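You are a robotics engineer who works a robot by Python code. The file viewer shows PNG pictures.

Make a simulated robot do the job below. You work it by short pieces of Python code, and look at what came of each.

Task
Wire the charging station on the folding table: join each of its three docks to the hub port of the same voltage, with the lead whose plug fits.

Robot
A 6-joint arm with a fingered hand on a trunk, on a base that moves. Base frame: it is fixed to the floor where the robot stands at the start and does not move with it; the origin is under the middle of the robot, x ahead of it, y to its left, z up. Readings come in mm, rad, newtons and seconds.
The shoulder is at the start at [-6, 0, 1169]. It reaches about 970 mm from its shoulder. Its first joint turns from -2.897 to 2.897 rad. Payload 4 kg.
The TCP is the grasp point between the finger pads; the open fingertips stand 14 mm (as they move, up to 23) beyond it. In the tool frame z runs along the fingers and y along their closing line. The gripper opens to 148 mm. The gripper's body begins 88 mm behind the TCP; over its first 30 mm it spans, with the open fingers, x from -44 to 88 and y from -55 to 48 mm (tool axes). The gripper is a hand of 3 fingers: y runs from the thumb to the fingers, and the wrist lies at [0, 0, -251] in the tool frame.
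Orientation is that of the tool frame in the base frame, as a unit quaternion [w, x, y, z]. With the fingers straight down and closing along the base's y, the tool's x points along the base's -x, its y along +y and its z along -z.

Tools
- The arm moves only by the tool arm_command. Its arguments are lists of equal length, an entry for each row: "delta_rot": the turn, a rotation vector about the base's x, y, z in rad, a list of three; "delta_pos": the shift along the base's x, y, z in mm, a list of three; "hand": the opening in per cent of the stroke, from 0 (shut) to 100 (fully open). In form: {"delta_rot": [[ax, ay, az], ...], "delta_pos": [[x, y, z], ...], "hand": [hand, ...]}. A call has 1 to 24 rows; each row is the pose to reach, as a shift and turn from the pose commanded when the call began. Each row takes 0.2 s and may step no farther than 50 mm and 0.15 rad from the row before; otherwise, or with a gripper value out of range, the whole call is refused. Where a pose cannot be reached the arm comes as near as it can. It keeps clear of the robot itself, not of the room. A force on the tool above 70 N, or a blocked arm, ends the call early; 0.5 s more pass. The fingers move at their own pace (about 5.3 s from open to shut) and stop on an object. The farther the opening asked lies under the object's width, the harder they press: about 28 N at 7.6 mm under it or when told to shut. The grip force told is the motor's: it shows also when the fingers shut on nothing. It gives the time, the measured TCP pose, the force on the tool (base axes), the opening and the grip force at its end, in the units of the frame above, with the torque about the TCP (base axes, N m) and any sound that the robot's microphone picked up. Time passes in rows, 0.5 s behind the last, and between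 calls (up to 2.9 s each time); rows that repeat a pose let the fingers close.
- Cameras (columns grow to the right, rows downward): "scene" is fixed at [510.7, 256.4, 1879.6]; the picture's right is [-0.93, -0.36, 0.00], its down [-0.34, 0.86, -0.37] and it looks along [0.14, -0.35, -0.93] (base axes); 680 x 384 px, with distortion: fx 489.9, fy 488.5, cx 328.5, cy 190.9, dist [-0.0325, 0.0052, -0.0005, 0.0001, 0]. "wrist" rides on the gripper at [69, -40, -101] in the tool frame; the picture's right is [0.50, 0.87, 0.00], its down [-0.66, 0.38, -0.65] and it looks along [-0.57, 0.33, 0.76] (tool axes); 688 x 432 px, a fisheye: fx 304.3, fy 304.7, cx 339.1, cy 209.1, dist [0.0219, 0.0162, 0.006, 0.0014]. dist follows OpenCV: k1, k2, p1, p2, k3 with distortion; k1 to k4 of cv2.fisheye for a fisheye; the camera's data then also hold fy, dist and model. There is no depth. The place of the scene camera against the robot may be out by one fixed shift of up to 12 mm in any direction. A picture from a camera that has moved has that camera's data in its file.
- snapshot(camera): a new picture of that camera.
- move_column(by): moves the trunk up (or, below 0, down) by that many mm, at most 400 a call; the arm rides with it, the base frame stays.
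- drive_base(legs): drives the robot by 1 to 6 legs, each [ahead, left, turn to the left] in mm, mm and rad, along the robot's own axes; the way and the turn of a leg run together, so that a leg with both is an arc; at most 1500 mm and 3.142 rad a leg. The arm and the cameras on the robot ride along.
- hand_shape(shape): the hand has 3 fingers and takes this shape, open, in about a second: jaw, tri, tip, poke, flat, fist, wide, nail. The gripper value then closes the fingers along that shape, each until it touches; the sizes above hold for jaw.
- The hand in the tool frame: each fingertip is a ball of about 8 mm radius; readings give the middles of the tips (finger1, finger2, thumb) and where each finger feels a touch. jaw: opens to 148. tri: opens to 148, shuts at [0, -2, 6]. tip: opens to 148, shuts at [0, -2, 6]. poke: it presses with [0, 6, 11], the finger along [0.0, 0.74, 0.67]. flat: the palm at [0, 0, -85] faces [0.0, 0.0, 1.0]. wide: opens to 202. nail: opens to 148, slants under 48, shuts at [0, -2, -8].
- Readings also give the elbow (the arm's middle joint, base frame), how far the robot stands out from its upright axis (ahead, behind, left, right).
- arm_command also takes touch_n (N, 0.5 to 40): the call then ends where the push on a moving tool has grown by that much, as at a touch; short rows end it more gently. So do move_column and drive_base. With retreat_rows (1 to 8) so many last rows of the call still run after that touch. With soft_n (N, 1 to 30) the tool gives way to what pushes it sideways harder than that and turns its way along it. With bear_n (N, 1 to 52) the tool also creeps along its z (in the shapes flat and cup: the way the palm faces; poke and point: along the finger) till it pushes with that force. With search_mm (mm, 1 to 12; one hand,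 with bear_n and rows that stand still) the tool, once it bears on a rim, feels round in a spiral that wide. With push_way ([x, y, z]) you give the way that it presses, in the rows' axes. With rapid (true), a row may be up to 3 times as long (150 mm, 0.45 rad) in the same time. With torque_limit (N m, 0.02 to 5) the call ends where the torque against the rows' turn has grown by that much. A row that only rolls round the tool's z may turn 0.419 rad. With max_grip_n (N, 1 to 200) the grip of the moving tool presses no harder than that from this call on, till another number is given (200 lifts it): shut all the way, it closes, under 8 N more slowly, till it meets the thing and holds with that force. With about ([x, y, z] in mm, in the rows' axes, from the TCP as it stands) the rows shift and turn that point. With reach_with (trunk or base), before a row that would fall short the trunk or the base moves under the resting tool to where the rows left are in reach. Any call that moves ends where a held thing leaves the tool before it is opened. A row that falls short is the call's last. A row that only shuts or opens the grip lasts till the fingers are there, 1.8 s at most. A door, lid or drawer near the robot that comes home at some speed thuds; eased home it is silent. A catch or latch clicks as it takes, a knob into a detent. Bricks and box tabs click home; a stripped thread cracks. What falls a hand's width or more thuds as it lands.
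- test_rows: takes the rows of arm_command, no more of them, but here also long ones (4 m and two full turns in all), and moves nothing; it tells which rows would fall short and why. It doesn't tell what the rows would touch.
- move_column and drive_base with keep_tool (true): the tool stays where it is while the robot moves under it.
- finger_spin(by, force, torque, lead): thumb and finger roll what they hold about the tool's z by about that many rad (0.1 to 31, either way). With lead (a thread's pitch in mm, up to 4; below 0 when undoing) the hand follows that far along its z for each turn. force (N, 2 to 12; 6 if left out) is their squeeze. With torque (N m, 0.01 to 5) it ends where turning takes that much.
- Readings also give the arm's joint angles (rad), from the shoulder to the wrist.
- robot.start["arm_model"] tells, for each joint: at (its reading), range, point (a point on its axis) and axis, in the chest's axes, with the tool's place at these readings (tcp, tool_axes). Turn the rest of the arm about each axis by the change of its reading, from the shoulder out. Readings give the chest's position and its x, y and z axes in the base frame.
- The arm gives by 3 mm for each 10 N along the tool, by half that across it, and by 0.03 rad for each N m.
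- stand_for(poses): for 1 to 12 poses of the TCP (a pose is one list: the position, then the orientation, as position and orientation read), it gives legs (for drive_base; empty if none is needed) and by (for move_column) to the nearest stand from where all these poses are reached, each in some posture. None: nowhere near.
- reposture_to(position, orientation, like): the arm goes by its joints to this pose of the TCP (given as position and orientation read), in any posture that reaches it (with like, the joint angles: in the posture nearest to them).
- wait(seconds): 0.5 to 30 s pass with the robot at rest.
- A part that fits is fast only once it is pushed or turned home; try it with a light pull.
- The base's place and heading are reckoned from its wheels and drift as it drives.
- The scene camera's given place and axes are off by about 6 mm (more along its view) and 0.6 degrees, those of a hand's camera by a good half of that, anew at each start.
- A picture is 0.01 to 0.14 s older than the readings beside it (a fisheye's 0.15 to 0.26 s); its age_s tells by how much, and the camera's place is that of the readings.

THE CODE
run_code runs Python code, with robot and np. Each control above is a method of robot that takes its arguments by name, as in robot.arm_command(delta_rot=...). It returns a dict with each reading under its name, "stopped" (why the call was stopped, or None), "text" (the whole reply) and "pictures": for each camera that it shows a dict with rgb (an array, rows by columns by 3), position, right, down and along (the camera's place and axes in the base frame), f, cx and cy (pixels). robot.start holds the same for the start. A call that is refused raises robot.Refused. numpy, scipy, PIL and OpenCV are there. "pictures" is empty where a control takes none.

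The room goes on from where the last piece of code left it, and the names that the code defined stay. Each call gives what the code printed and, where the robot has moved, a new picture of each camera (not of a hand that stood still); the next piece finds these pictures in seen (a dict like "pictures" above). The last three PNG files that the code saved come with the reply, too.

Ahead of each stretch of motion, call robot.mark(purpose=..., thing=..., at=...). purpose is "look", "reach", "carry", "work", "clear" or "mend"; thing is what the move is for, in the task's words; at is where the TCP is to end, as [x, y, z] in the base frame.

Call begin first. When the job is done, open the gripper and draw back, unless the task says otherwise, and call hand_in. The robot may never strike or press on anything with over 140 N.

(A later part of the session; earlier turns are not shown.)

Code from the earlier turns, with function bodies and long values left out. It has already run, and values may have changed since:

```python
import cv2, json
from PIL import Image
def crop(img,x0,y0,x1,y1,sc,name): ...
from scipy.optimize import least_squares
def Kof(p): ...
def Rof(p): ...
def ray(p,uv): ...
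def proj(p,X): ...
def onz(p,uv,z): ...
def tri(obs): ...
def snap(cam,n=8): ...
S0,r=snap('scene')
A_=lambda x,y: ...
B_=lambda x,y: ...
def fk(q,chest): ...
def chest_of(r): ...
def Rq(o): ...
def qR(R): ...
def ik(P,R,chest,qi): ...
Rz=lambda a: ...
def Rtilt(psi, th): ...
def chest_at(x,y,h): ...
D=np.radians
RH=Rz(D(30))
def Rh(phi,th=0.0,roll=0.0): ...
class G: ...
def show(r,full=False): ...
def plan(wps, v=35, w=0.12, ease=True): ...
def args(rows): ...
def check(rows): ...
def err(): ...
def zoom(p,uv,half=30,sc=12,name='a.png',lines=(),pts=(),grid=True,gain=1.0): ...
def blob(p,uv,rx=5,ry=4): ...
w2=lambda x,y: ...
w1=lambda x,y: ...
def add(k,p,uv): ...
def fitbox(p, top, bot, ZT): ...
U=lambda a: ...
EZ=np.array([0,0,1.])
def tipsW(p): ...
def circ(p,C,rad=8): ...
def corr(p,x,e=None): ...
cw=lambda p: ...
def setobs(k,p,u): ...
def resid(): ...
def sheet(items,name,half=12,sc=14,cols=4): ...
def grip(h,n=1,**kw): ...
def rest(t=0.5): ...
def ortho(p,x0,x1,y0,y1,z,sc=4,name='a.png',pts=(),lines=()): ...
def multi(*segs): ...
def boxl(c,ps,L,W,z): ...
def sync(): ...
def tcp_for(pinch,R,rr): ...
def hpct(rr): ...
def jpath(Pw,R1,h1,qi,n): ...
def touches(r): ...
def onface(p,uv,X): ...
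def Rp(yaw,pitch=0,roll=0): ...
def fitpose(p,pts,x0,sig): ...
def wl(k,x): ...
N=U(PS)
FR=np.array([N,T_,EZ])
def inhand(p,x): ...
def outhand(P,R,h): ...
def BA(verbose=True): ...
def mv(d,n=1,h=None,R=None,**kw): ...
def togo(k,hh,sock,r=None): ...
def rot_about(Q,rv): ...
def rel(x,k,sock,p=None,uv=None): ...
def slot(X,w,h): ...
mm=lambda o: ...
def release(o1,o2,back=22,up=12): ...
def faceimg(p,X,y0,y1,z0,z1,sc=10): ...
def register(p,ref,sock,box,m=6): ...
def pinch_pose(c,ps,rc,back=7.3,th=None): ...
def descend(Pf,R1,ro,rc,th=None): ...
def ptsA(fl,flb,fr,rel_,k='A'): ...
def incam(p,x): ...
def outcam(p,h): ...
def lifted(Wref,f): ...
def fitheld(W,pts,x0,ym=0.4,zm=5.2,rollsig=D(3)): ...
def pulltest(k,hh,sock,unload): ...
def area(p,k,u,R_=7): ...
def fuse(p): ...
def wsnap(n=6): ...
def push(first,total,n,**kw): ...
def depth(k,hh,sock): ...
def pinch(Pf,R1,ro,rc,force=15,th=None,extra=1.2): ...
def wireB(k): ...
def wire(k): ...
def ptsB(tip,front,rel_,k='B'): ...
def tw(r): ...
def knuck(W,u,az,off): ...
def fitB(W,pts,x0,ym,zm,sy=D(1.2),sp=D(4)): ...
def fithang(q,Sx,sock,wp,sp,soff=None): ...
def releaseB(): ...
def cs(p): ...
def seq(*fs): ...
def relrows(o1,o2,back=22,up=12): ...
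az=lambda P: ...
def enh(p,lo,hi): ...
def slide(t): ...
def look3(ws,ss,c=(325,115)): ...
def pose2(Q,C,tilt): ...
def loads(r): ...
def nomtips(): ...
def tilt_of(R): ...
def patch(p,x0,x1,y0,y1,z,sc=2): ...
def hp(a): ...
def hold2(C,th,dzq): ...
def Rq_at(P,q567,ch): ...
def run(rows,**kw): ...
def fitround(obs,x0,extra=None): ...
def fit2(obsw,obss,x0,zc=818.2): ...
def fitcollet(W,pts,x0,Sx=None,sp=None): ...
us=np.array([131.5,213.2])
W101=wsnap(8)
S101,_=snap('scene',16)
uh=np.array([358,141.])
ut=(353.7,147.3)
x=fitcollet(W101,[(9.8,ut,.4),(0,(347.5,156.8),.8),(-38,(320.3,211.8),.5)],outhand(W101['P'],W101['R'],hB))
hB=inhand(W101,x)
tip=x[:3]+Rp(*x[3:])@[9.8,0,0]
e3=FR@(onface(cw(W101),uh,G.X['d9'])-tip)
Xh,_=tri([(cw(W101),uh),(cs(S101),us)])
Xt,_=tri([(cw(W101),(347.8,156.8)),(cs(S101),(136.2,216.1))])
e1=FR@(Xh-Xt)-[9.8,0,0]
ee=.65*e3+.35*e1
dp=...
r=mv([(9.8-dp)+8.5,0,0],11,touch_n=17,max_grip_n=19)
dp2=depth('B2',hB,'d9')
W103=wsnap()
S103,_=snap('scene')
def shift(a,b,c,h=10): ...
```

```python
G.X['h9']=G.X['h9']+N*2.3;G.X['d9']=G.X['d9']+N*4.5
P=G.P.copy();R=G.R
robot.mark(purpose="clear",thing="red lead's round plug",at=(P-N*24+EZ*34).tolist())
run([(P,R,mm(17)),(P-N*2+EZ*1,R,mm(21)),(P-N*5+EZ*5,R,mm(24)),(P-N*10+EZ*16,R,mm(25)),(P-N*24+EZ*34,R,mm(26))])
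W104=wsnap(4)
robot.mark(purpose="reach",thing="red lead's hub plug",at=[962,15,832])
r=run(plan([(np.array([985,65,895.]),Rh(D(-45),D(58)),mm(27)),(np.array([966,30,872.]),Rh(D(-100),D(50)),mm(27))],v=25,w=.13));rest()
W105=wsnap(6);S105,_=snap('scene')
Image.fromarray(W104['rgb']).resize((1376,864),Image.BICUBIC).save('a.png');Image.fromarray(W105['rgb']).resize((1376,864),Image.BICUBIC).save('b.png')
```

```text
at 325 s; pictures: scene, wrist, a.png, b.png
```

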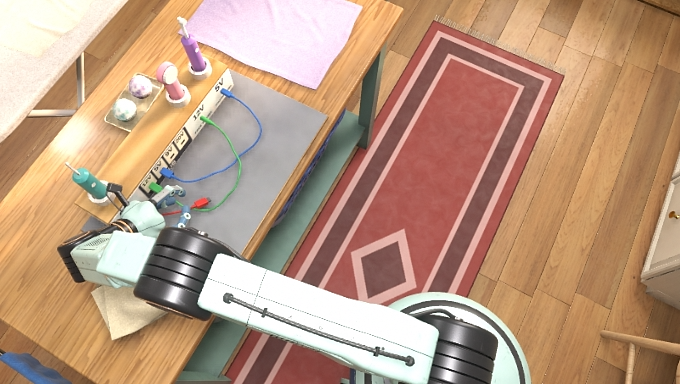

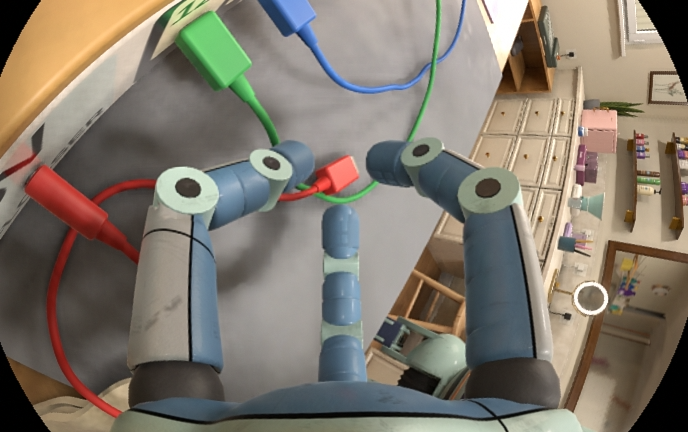

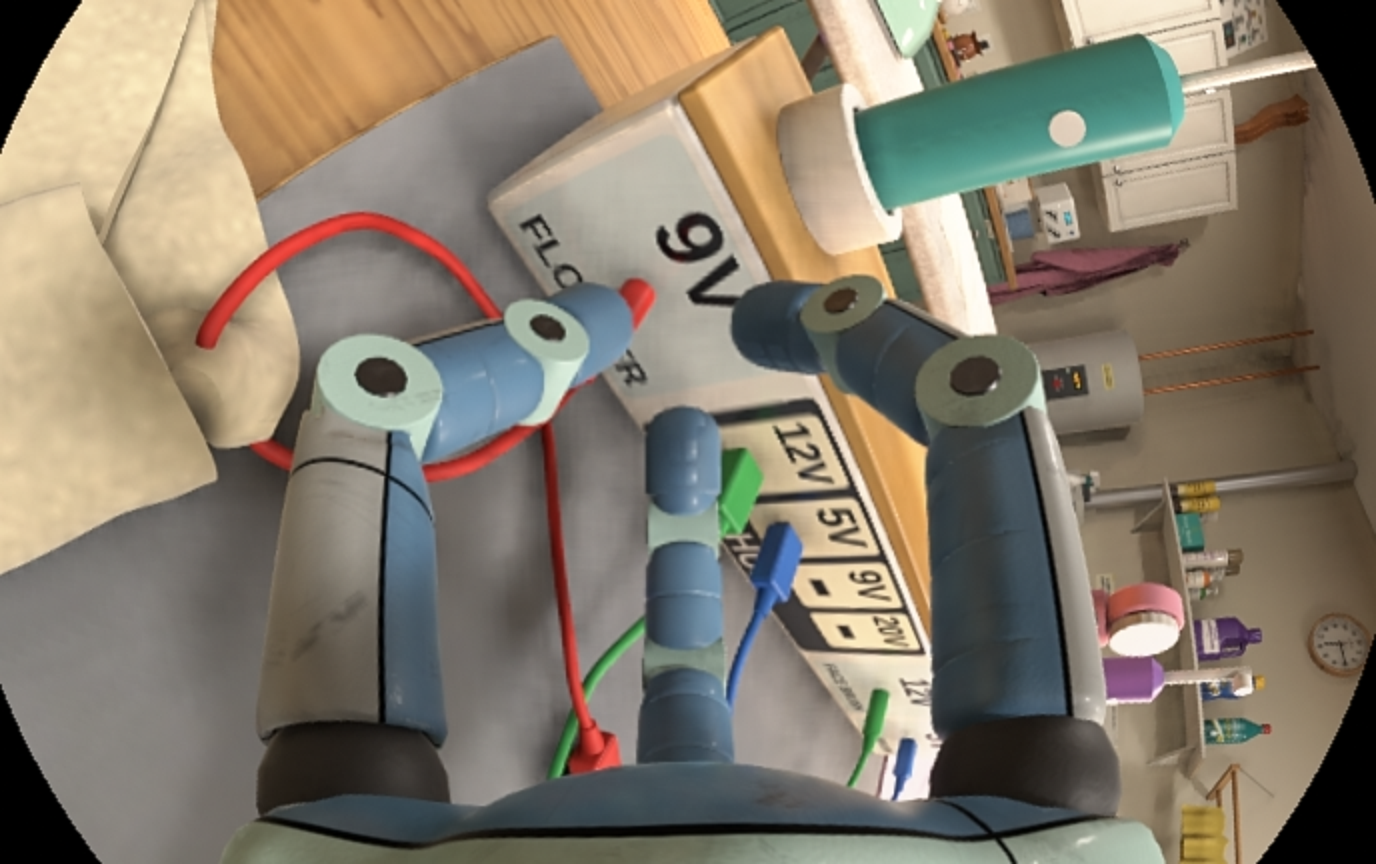

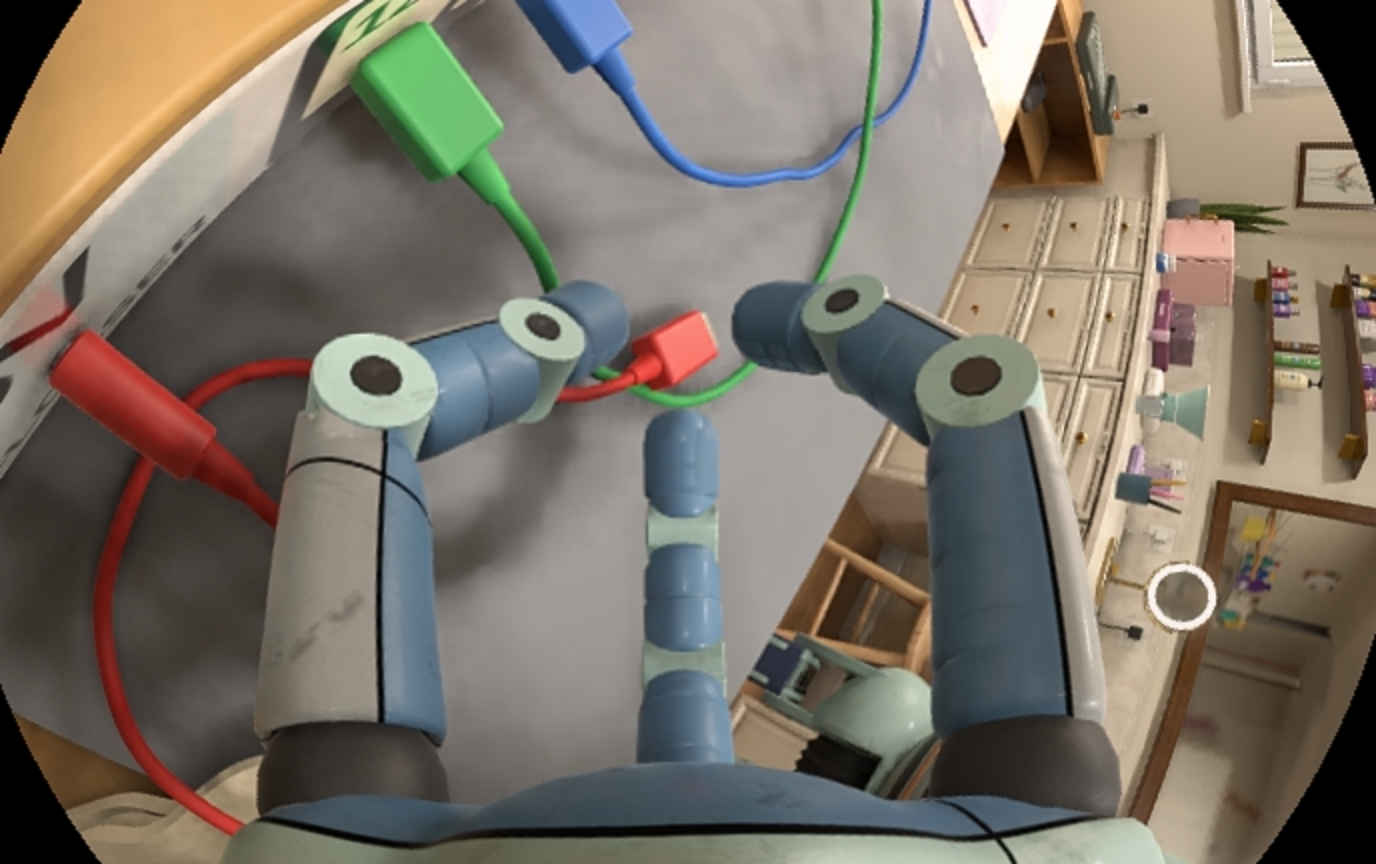

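```python
zoom(W105,(335,178),(35,30),14,'a.png');zoom(S105,(197,205),(20,15),25,'b.png')
print(tri([(cw(W104),(583,50)),(cs(S103),(79,174.5))]),tri([(cw(W104),(435,80)),(cs(S103),(100,190))]))
print(W105['position'],G.r['elbow'],fk(np.array(G.r['joint angles']),chest_of(G.r))[2])
```

```text
(array([1108.42,   80.89, 1014.01]), [2.4, 2.4]) (array([1112.2 ,   79.67,  920.28]), [0.9, 0.9])
[1041.58   67.47  966.26] [737.8, 198.2, 1257.2] [array([ 360.31,  176.99, 1002.26]), array([ 371.53,  176.97, 1169.39]), array([ 735.98,  200.17, 1260.16]), array([ 838.93,  207.12, 1205.22]), array([ 998.75,  218.24, 1033.21]), array([989.02, 165.8 , 987.95])]
at 325 s; pictures: a.png, b.png
```

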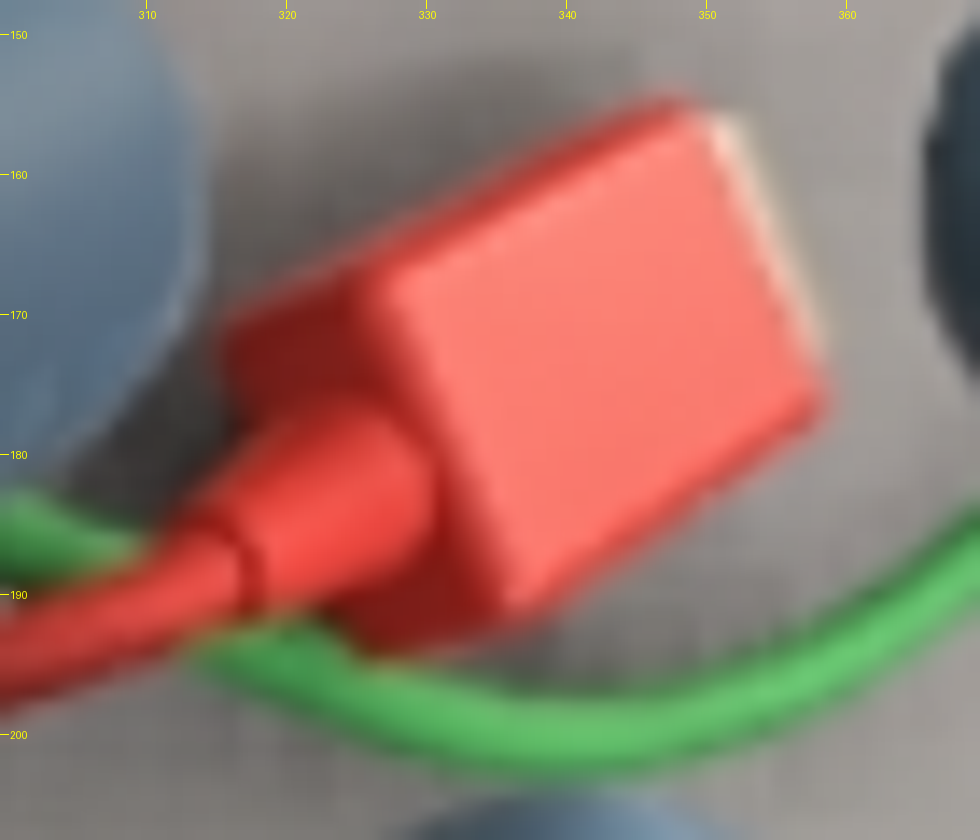

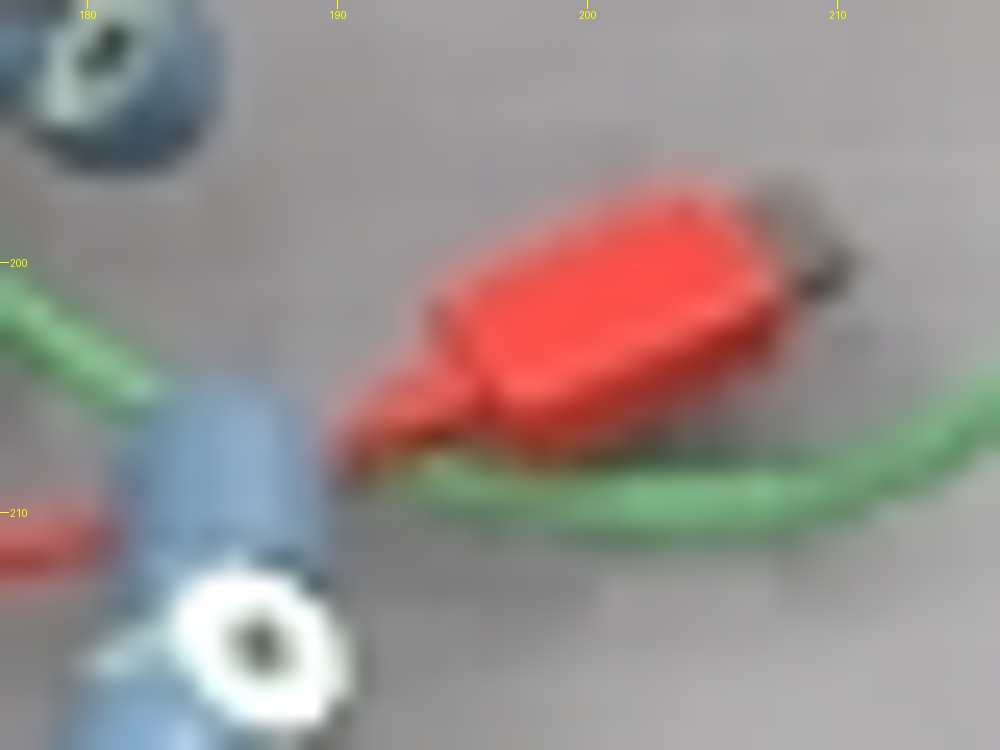

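```python
L_,W_,H_=27.3,16.1,9.8
Mw=np.array([(0,W_/2,H_/2),(0,-W_/2,H_/2),(-L_,W_/2,H_/2),(-L_,-W_/2,H_/2),(-L_,W_/2,-H_/2),(-L_,-W_/2,-H_/2),(-L_-10,0,0),(9.5,6,2.25)])
Uw=np.array([(348.5,153.7),(359.5,177.3),(325.3,166.5),(336.3,192.8),(314.3,171),(325.3,195.8),(315,188),(352.8,155.3)])
Ms=Mw[[0,1,2,3,6]];Us=np.array([(204.7,196.3),(208.3,201.8),(193.7,201.7),(197.3,207),(190.5,207.5)])
def fitfree(Wp,Mw,Uw,x0,Sp=None):
    def f(x):
        Rr=Rp(*x[3:6]);o=list(((proj(cw(Wp),x[:3]+Mw@Rr.T)-Uw)/.6).ravel())
        if Sp is not None: o+=list(((proj(cs(Sp),x[:3]+Ms@Rr.T)+x[6:]-Us)/.5).ravel())
        low=(x[:3]+np.array([(0,8,-4.9),(0,-8,-4.9),(9.5,6,-2.25),(9.5,-6,-2.25)])@Rr.T)[:,2].min()
        return np.r_[o,x[6:]/.8,(low-812.7)/.8]
    o=least_squares(f,np.r_[x0,0,0]);print(o.x[:3],np.degrees(o.x[3:6]),o.fun.round(1));return o.x[:6]
xA=fitfree(W105,Mw,Uw,[930,0,819,D(-130),.2,0],S105)
Cp=xA[:3]+Rp(*xA[3:])@[-20.5,0,4.3];print(Cp)
ch=chest_of(G.r)
for hd,ln in [(np.degrees(xA[3]),40),(np.degrees(xA[3]),46)]:
    Rg=Rh(D(hd),D(ln));Pf=tcp_for(Cp,Rg,15.6);q,e=ik(Pf,Rg,ch,G.r['joint angles']);print(Pf,q,e)
    axp=np.array([Pf-Rg[:,2]*s for s in range(90,260,20)]);fl=np.array([[1112,82,z] for z in range(900,1070,10)])
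    print(np.linalg.norm(axp[:,None]-fl[None],axis=2).min(1).round(),np.linalg.norm(Pf+Rg@[69,-40,-101]-fl,axis=1).min())
ortho(cw(W105),890,1010,-40,80,817,8,'c.png',pts=[Cp+U(xA[3]+s*np.pi/2)*18.6 for s in (1,-1)]);
```

```text
[927.56  -8.61 819.39] [-125.96   15.43  -14.23] [ 0.4  1.2 -1.6 -0.5  0.4  0.7  0.9 -1.2 -1.2  1.1 -1.1  0.2  0.6 -0.5  1.6 -1.  -0.   1.7 -1.  -0.3  0.1  0.2 -0.9 -1.3  2.  -0.7 -0.2  0.6  0.3]
[939.37   5.87 828.86]
[938.13   4.16 838.47] [ 0.06  1.26  0.    0.94  2.55 -1.34  0.32] 1.095038407651184e-06
[143. 134. 125. 117. 110. 104. 100.  97.  95.] 133.19035408908573
[938.72   4.98 838.64] [ 0.04  1.34  0.    0.81  2.5  -1.47  0.32] 1.961039361939914e-06
[137. 128. 118. 110. 104.  99.  96.  95.  96.] 121.86671164979413
at 325 s; pictures: c.png
```

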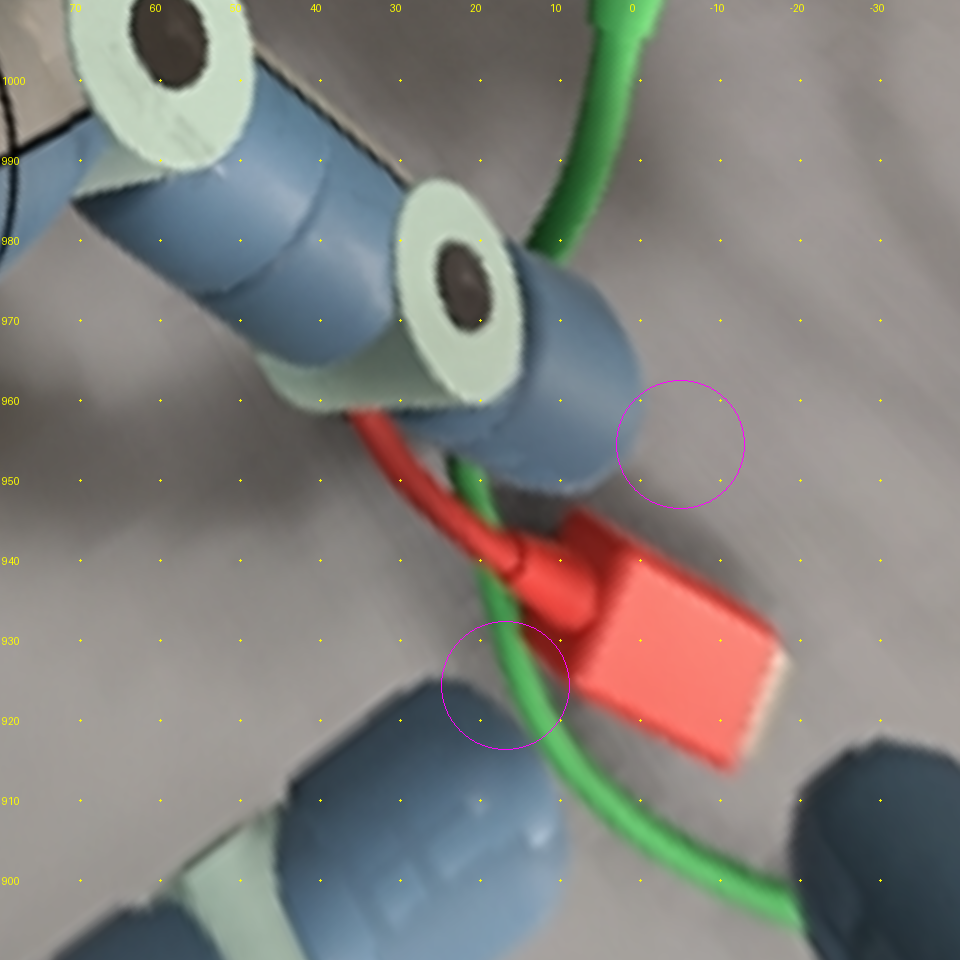

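```python
Cp=xA[:3]+Rp(*xA[3:])@[-20.3,0,3.3]
Rg=Rh(D(-124),D(26),D(-10));Pf=tcp_for(Cp,Rg,15.6)
print((Rg@RH)[:,1]@Rp(*xA[3:]),Pf,Pf+Rg@[0,-53,-43])
rows=plan([(Pf+[8,8,30],Rg,mm(27)),(Pf+[0,0,12],Rg,mm(27))],v=10,w=.12);print(check(rows))
print(tri([(cw(W105),(277,140)),(cs(S105),(172.5,197.5))]))
```

```text
[-0.01 -1.   -0.07] [938.03   1.58 836.55] [1003.25    9.05  855.2 ]
[[-0.04  1.16  1.12  2.33 -1.23  0.21  0.  ]
 [-0.    1.16  1.08  2.44 -1.24  0.16  0.  ]
 [ 0.04  1.16  1.03  2.54 -1.26  0.12  0.  ]
 [ 0.07  1.17  0.99  2.64 -1.29  0.08  0.  ]
 [ 0.11  1.18  0.94  2.74 -1.32  0.04  0.  ]
 [ 0.15  1.19  0.91  2.81 -1.34  0.02  0.  ]
 [ 0.15  1.19  0.93  2.8  -1.32  0.02  0.  ]
 [ 0.16  1.2   0.94  2.8  -1.3   0.02  0.  ]]
(array([991.89,  21.4 , 847.41]), [0.7, 0.7])
at 325 s; pictures: none, as the robot has not moved
```

```python
Rg=Rh(D(-122),D(26),D(-8));Pf=tcp_for(Cp,Rg,15.6)
r=run(plan([(Pf+[8,8,30],Rg,mm(26)),(Pf+[0,0,11],Rg,mm(25))],v=10,w=.12));rest();W106=wsnap(8);print(G.r['joint angles'],(tw(G.r)-xA[:3])@Rp(*xA[3:]))
zoom(cw(W106),(330,185),(50,50),9,'a.png',lines=wl('A',xA))
```

```text
[0.148, 1.161, 0.0, 1.028, 2.772, -1.222, 0.035] [[  0.34  -5.37  32.28]
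 [-22.84 -22.28  10.2 ]
 [-24.74  13.97  12.66]]
at 328 s; pictures: scene, wrist, a.png
```

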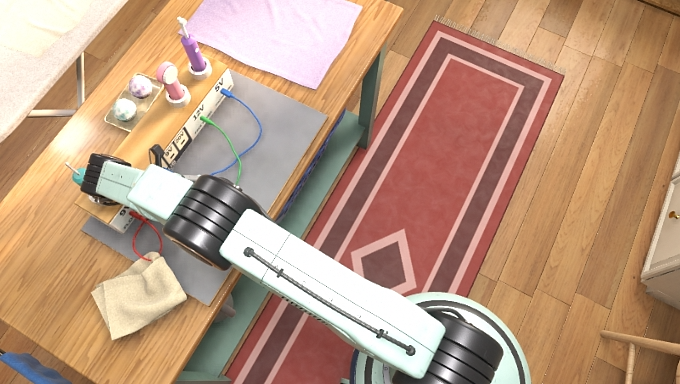

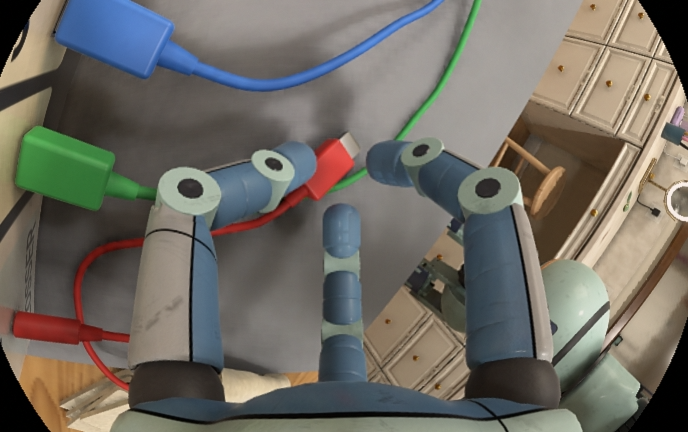

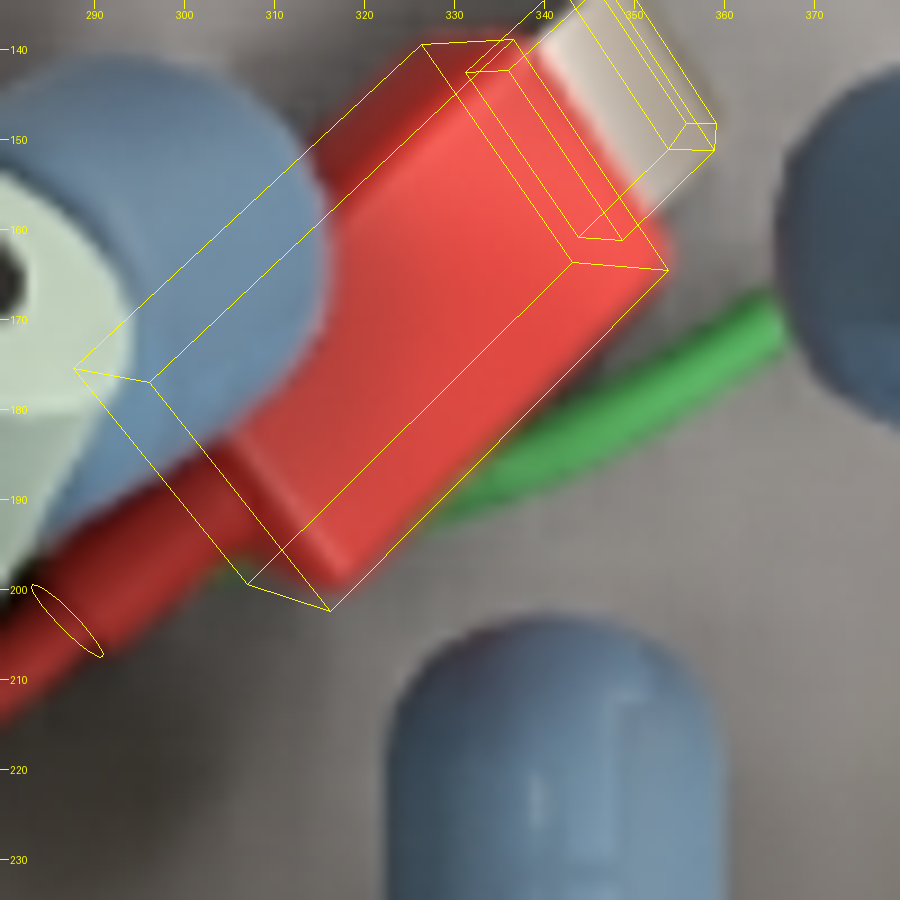

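```python
P=G.P.copy();R=G.R;dl=Rp(*xA[3:])@[0,1.4,0]
r=run([(P+dl*min(1,z/4)-EZ*z,R,G.h) for z in (3,6,8.5,10.5)],touch_n=2.5);t=tw(r);print((t-xA[:3])@Rp(*xA[3:]),touches(r),r['wrist_force'])
if not r['stopped']:
    r=grip(0,2,max_grip_n=18);rest();show(G.r);print((tw(G.r)-xA[:3])@Rp(*xA[3:]))
W107=wsnap(6);zoom(cw(W107),(335,180),(50,50),9,'a.png',lines=wl('A',xA))
```

```text
[[  1.58  -0.91  22.42]
 [-21.59 -17.81   0.34]
 [-23.49  18.43   2.8 ]] [] [-0.5, 0.3, 0.0]
STOPPED: stopped in row 2: the held thing left the tool; the commanded pose is now the measured one
time: 331.7
position: [938.5, 1.8, 836.8]
orientation: [0.233, 0.689, -0.686, -0.014]
wrist_force: [-0.1, -0.2, 0.8]
mean force: [0.26, 0.18, 1.7]
torque: [0.03, 0.0, -0.02]
grip_width: 0.1
gripper_force: 2.7
fingertips: [[-9.4, -2.3, -2.3], [-5.2, 10.2, 5.9], [-0.5, -7.9, 8.4]]
joint angles: [0.15, 1.189, 0.0, 1.002, 2.772, -1.222, 0.033]
chest position: [341.6, 176.9, 1171.4]
[[-27.32  -3.08   8.41]
 [-14.2  -11.38   8.12]
 [-16.85   6.95   4.55]]
at 332 s; pictures: scene, wrist, a.png
```

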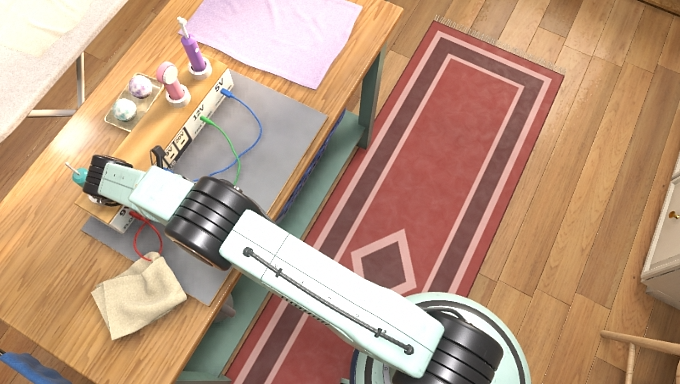

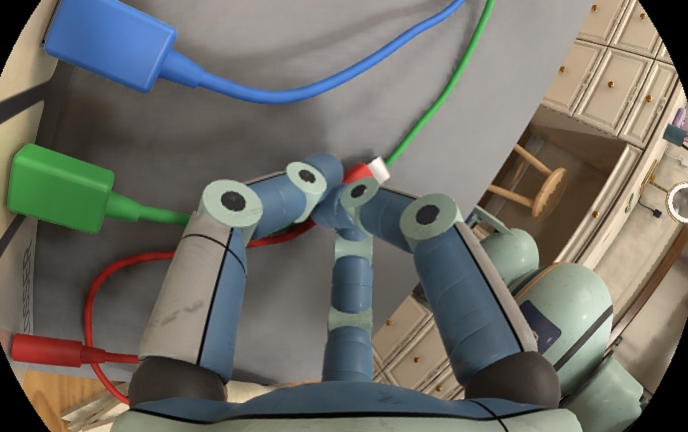

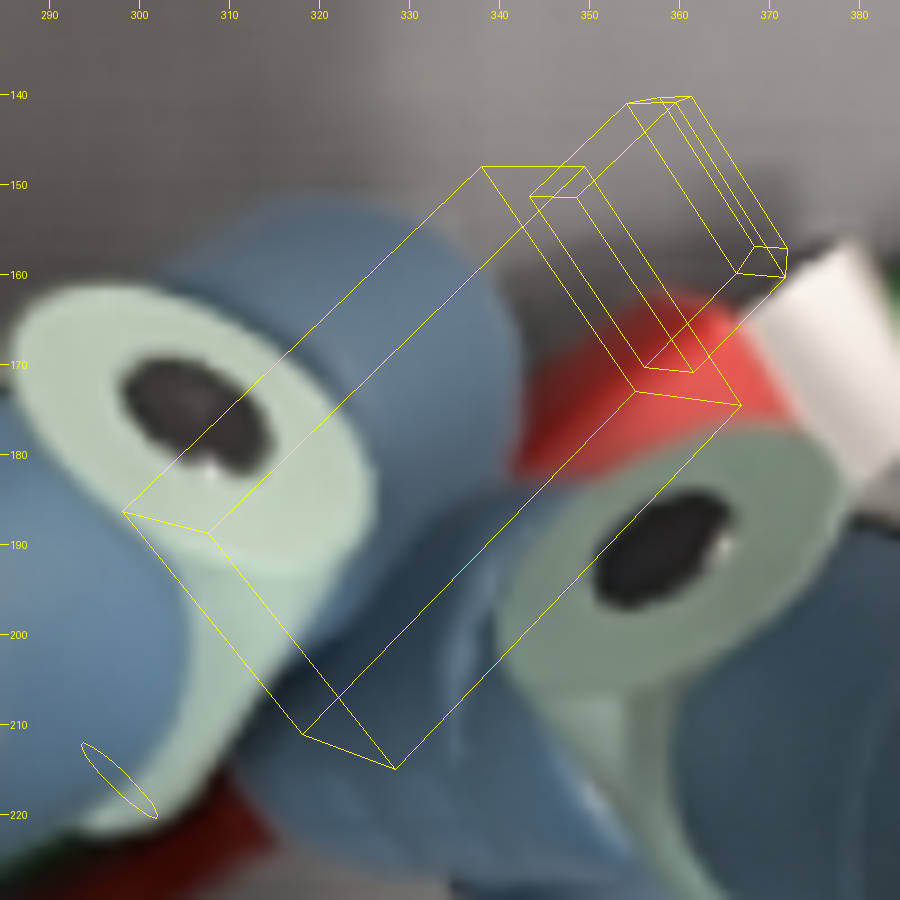

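```python
sync();P=G.P.copy();R=G.R
robot.mark(purpose="mend",thing="red lead's hub plug, regrip",at=(P+EZ*14).tolist())
r=run([(P+EZ*4,R,0),(P+EZ*9,R,mm(8)),(P+EZ*13,R,mm(18)),(P+EZ*14,R,mm(27))]);rest(1.);print(G.r['fingertips']);W108=wsnap(8)
zoom(cw(W108),(330,185),(50,50),9,'a.png',lines=wl('A',xA))
```

```text
[[17.8, 11.5, 5.9], [-18.9, 11.7, 6.0], [0.2, -20.7, 5.5]]
at 334 s; pictures: scene, wrist, a.png
```

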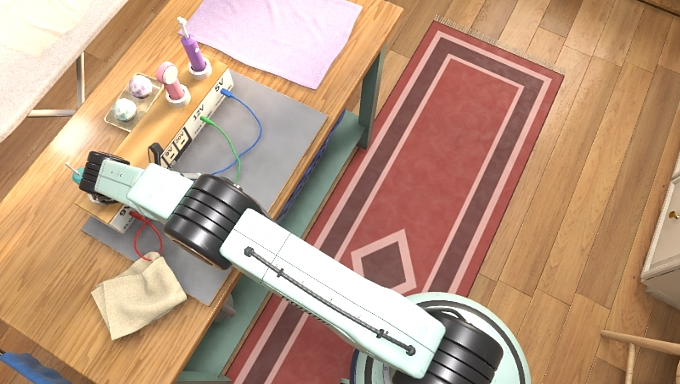

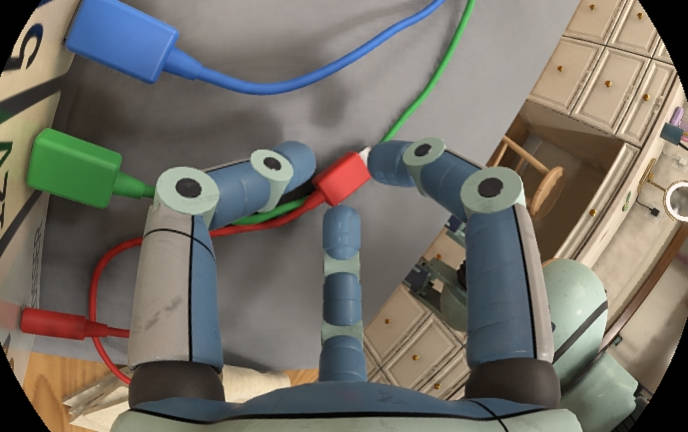

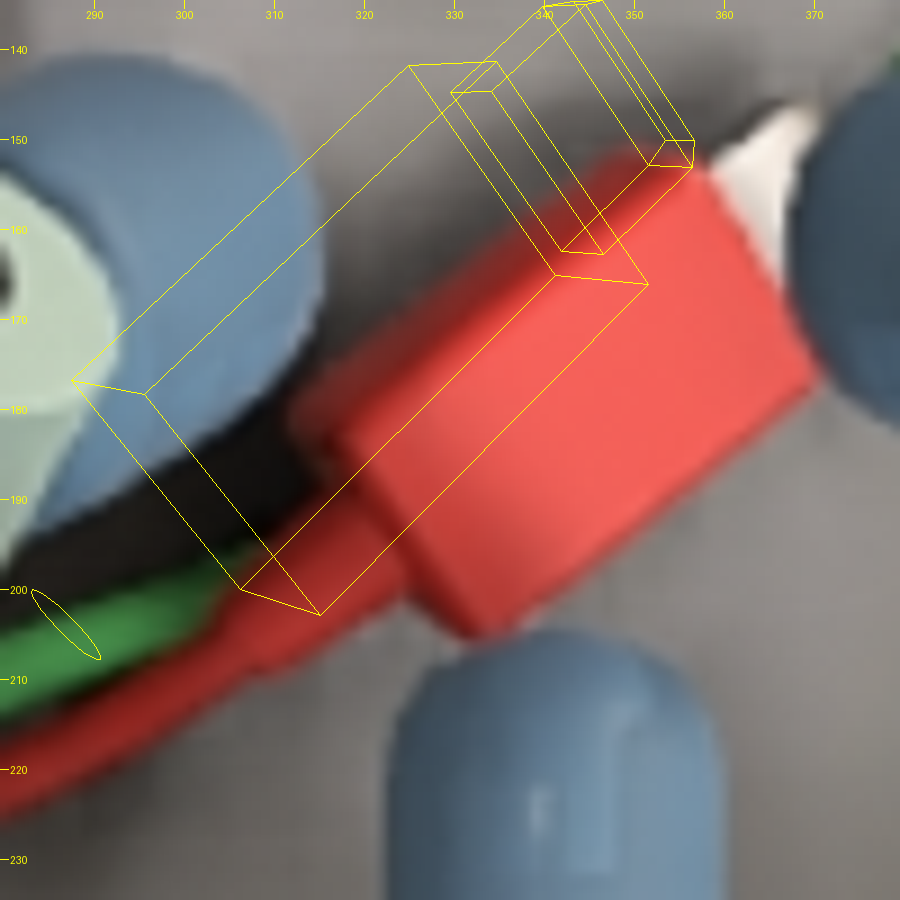

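```python
Mw2=np.array([(0,W_/2,H_/2),(0,-W_/2,H_/2),(-L_,W_/2,H_/2),(-L_,-W_/2,H_/2),(-L_,W_/2,-H_/2),(0,W_/2,-H_/2),(-L_-10,0,0),(9.5,6,2.25)])
Uw2=np.array([(356.5,151.3),(371.5,176),(316,183),(333.7,207),(311,180),(350.3,149.8),(305.5,205.5),(368.7,145.5)])
def fitz(Wp,Mw,Uw,x0,zc,sz):
    def f(x):
        Rr=Rp(*x[3:6]);return np.r_[((proj(cw(Wp),x[:3]+Mw@Rr.T)-Uw)/.6).ravel(),((x[:3]+Rr@[-12,0,-4.9])[2]-zc)/sz]
    o=least_squares(f,x0);print(o.x[:3],np.degrees(o.x[3:6]),o.fun.round(1));return o.x
xA=fitz(W108,Mw2,Uw2,xA,817,1.5)
Cp=xA[:3]+Rp(*xA[3:])@[-20.3,0,4.];print(Cp)
ch=chest_of(G.r)
for hd,ln,ro in [(np.degrees(xA[3])+4,52-np.degrees(xA[4]),np.degrees(xA[5])),(np.degrees(xA[3])+4,52-np.degrees(xA[4]),-5)]:
    Rg=Rh(D(hd),D(ln),D(ro));Pf=tcp_for(Cp,Rg,15.6);q,e=ik(Pf,Rg,ch,G.r['joint angles']);print(Pf,q,e,'knuckle',Pf+Rg@[0,-52,-43],Pf+Rg@[0,-32,-17],Pf+Rg@[0,-40,-88])
    axp=np.array([Pf-Rg[:,2]*s for s in range(90,260,20)])
    print(np.linalg.norm(axp[:,None]-fl[None],axis=2).min(1).round(),np.linalg.norm(Pf+Rg@[69,-40,-101]-fl,axis=1).min(),axp[0])
ortho(cw(W108),880,1030,-50,80,817,6,'c.png',pts=[Cp+U(xA[3]+s*np.pi/2)*18.6 for s in (1,-1)]);zoom(cw(W108),(330,185),(50,50),9,'a.png',lines=wl('A',xA))
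```

```text
[911.68  -7.83 819.39] [-126.81    5.35  -18.96] [ 0.5  0.4  0.3 -0.  -0.1 -0.2 -1.5  0.1 -1.1  0.5 -1.7  1.5  1.9 -0.5  1.9 -1.7 -0.7]
[924.61   7.29 825.05]
[926.75   4.73 834.31] [ 0.07  1.61  0.    0.29  2.57 -1.83 -0.13] 3.227951906187689e-05 knuckle [992.06  21.07 829.71] [961.44  10.15 825.34] [1008.93   44.22  866.43]
[137. 124. 110.  98.  87.  76.  68.  63.  60.] 120.40155173763942 [979.09  48.86 892.74]
[924.79   6.   834.8 ] [ 0.04  1.33  0.    0.87  2.5  -1.46  0.24] 9.533867704919001e-07 knuckle [989.89  22.46 841.45] [960.65  10.65 832.42] [999.27  50.45 877.48]
[149. 139. 130. 121. 114. 108. 104. 102. 103.] 125.34521208781014 [964.78  58.08 896.35]
at 334 s; pictures: c.png, a.png
```

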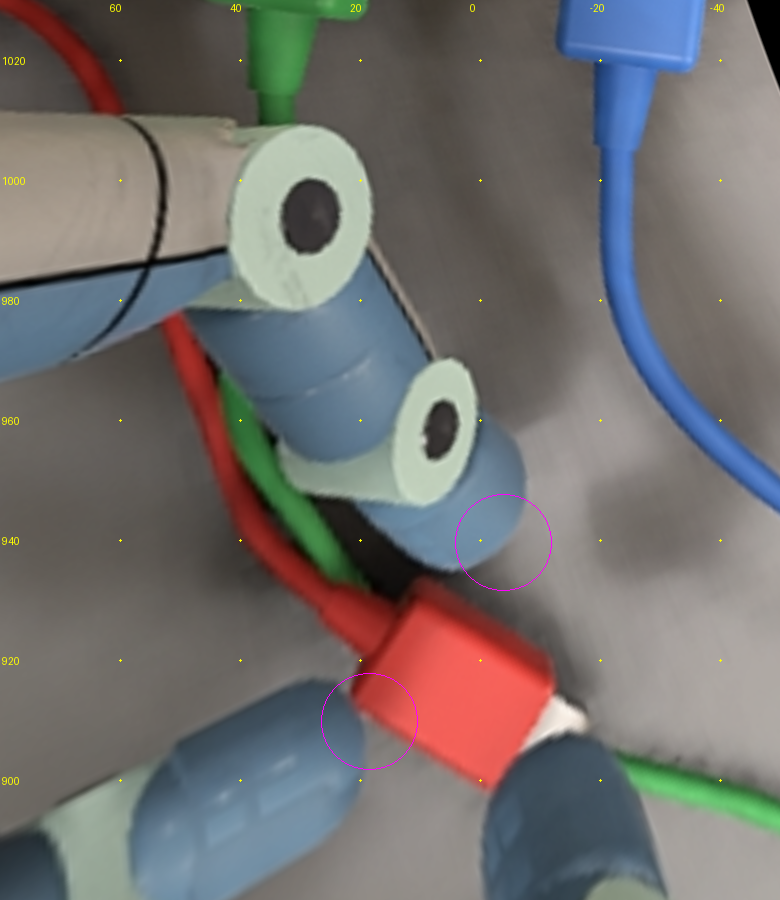

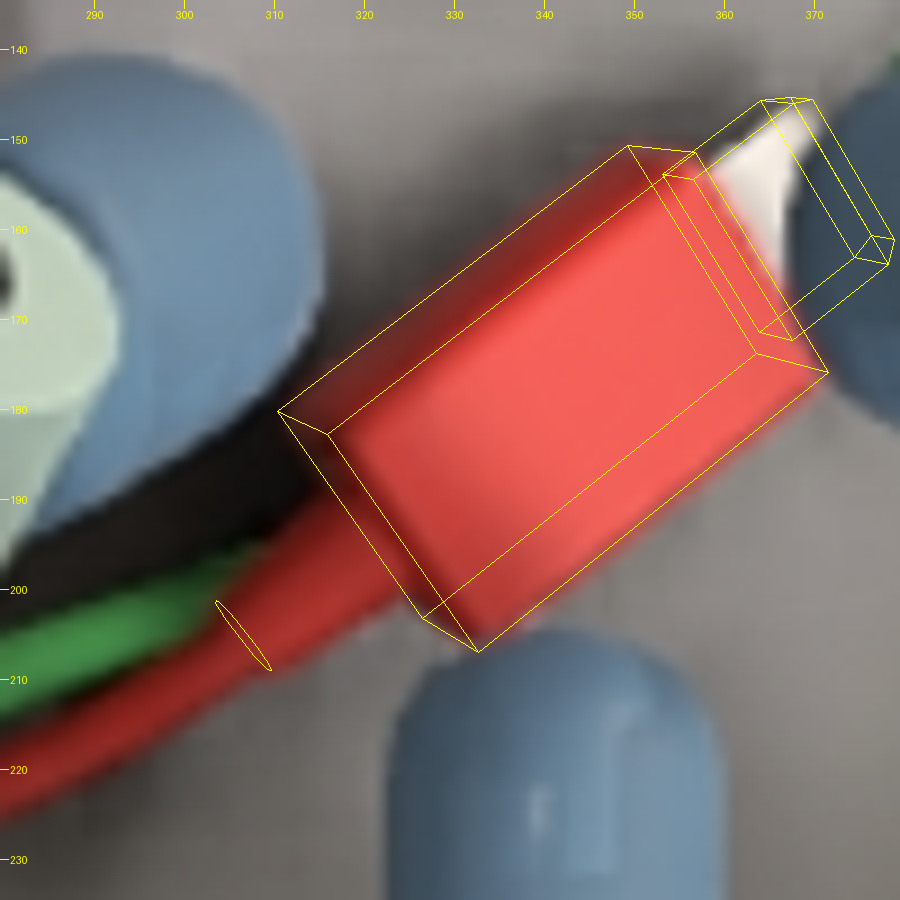

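```python
Cp=xA[:3]+Rp(*xA[3:])@[-18,0,3.6]
Rg=Rh(D(-123),D(28),D(-11));Pf=tcp_for(Cp,Rg,16.5);print(Pf,Pf+Rg@[0,-52,-43])
rows=plan([(Pf+[1,0,12],Rg,mm(26))],v=6)+[(Pf+EZ*z,Rg,mm(26)) for z in (8,5,2.5,1)];print(check(rows)[-1])
r=run(rows,touch_n=2.5);t=tw(r);print(t,(t-xA[:3])@Rp(*xA[3:]),touches(r),r['wrist_force'])
r=grip(mm(9),2,max_grip_n=9);rest();show(G.r);print((tw(G.r)-xA[:3])@Rp(*xA[3:]))
W109=wsnap(6);zoom(cw(W109),(335,180),(50,50),9,'a.png',lines=wl('A',xA))
```

```text
[922.19   0.86 833.46] [986.89  10.29 850.16]
[ 0.15  1.2   1.    2.77 -1.27  0.04  0.  ]
[[913.23 -18.43 840.09]
 [910.47  16.7  829.79]
 [940.33  -2.99 823.26]] [[  5.59   0.26  22.63]
 [-19.8  -17.61   3.03]
 [-21.32  18.34   8.3 ]] [None, None, array([937.6,  -0.9, 813.2])] [1.5, -0.9, 1.6]
time: 338.1
position: [922.2, -0.3, 833.5]
orientation: [-0.256, -0.682, 0.685, 0.032]
wrist_force: [-0.2, 0.4, -0.4]
mean force: [0.29, -0.22, 0.11]
torque: [-0.03, 0.01, -0.01]
grip_width: 16.9
gripper_force: 8.9
fingertips: [[3.5, 2.2, 0.6], [-13.0, 8.5, 4.6], [0.0, -15.2, 4.5]]
touch: [-, [-11.4, 4.3, 5.9], [-2.0, -11.2, 5.6]]
joint angles: [0.152, 1.201, 0.0, 1.0, 2.766, -1.269, 0.035]
chest position: [341.6, 176.9, 1171.4]
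[[ -9.83  -0.71  15.27]
 [-16.15 -13.3    3.89]
 [-18.01  13.45   7.34]]
at 338 s; pictures: scene, wrist, a.png
```

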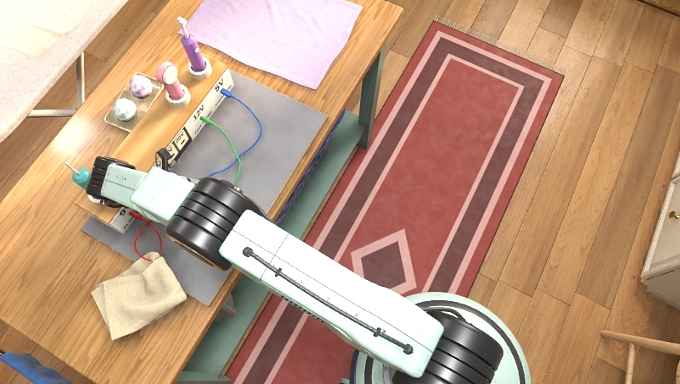

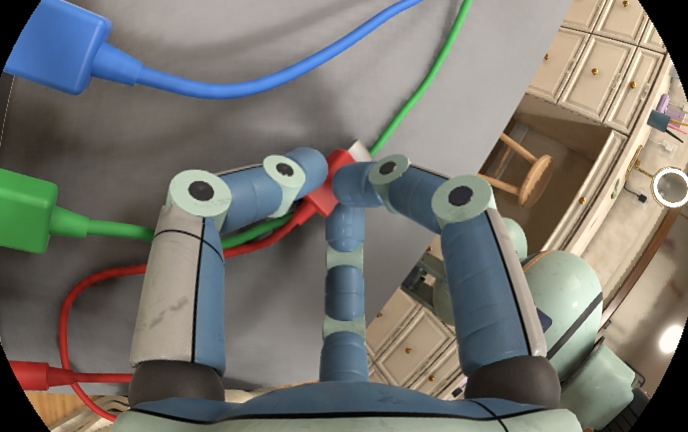

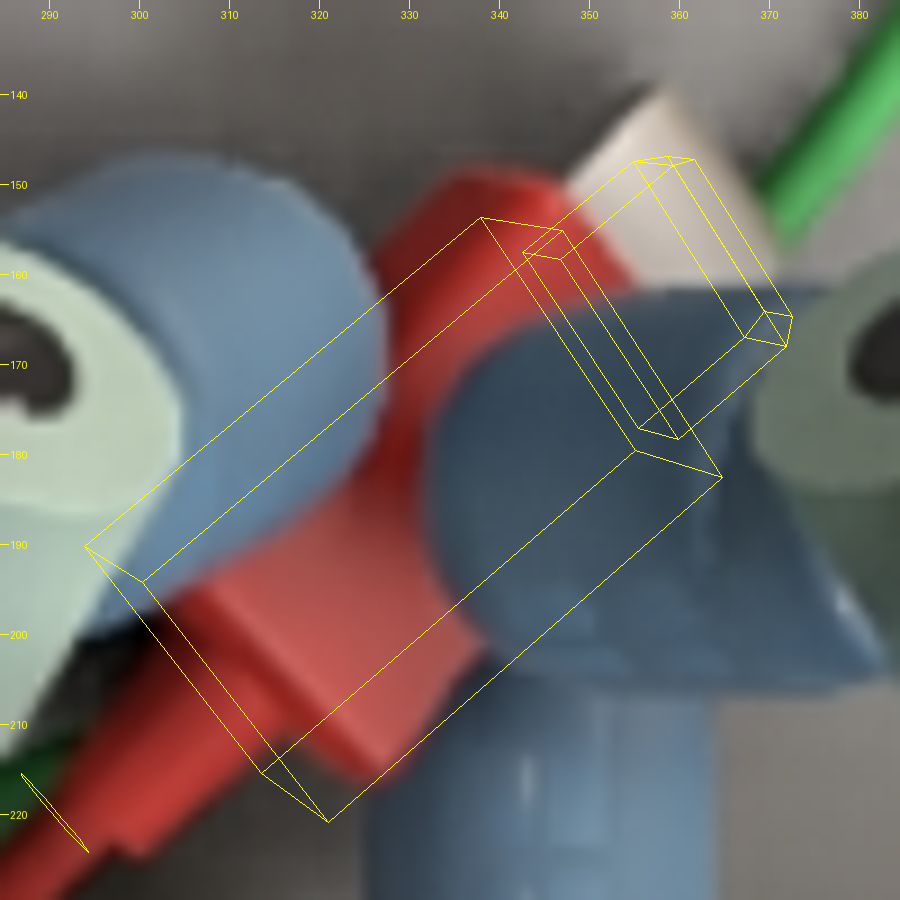

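```python
P=G.P.copy();R=G.R;h=G.h
robot.mark(purpose="mend",thing="red lead's hub plug, to free mat for a firm grip",at=[850,-28,832])
R2=Rh(D(-112),D(32),0)
rows=seq(lambda:[(P+EZ*4,R,h),(P+EZ*10,R,h)],lambda:plan([(P+[-10,-4,20],R,h),(np.array([853,-27,848.]),R2,h)],v=12,w=.08));print(check(rows)[:,3].max())
r=run(rows);rest();show(G.r);W110=wsnap(6);S110,_=snap('scene');zoom(cw(W110),(335,180),(50,50),9,'a.png')
```

```text
2.7680422908256572
time: 340.8
position: [852.6, -29.3, 848.1]
orientation: [0.262, 0.725, -0.631, 0.09]
wrist_force: [0.1, 0.4, 0.7]
mean force: [0.3, 0.22, -0.07]
torque: [0.0, -0.01, 0.02]
grip_width: 17.1
gripper_force: 9.0
fingertips: [[2.9, 2.0, 0.5], [-14.0, 8.6, 6.5], [0.0, -15.2, 4.5]]
touch: [-, [-11.1, 3.3, 6.3], [-2.5, -10.7, 4.9]]
joint angles: [0.15, 0.925, 0.0, 1.635, 2.372, -0.822, 0.333]
chest position: [341.6, 177.0, 1171.4]
at 341 s; pictures: scene, wrist, a.png
```

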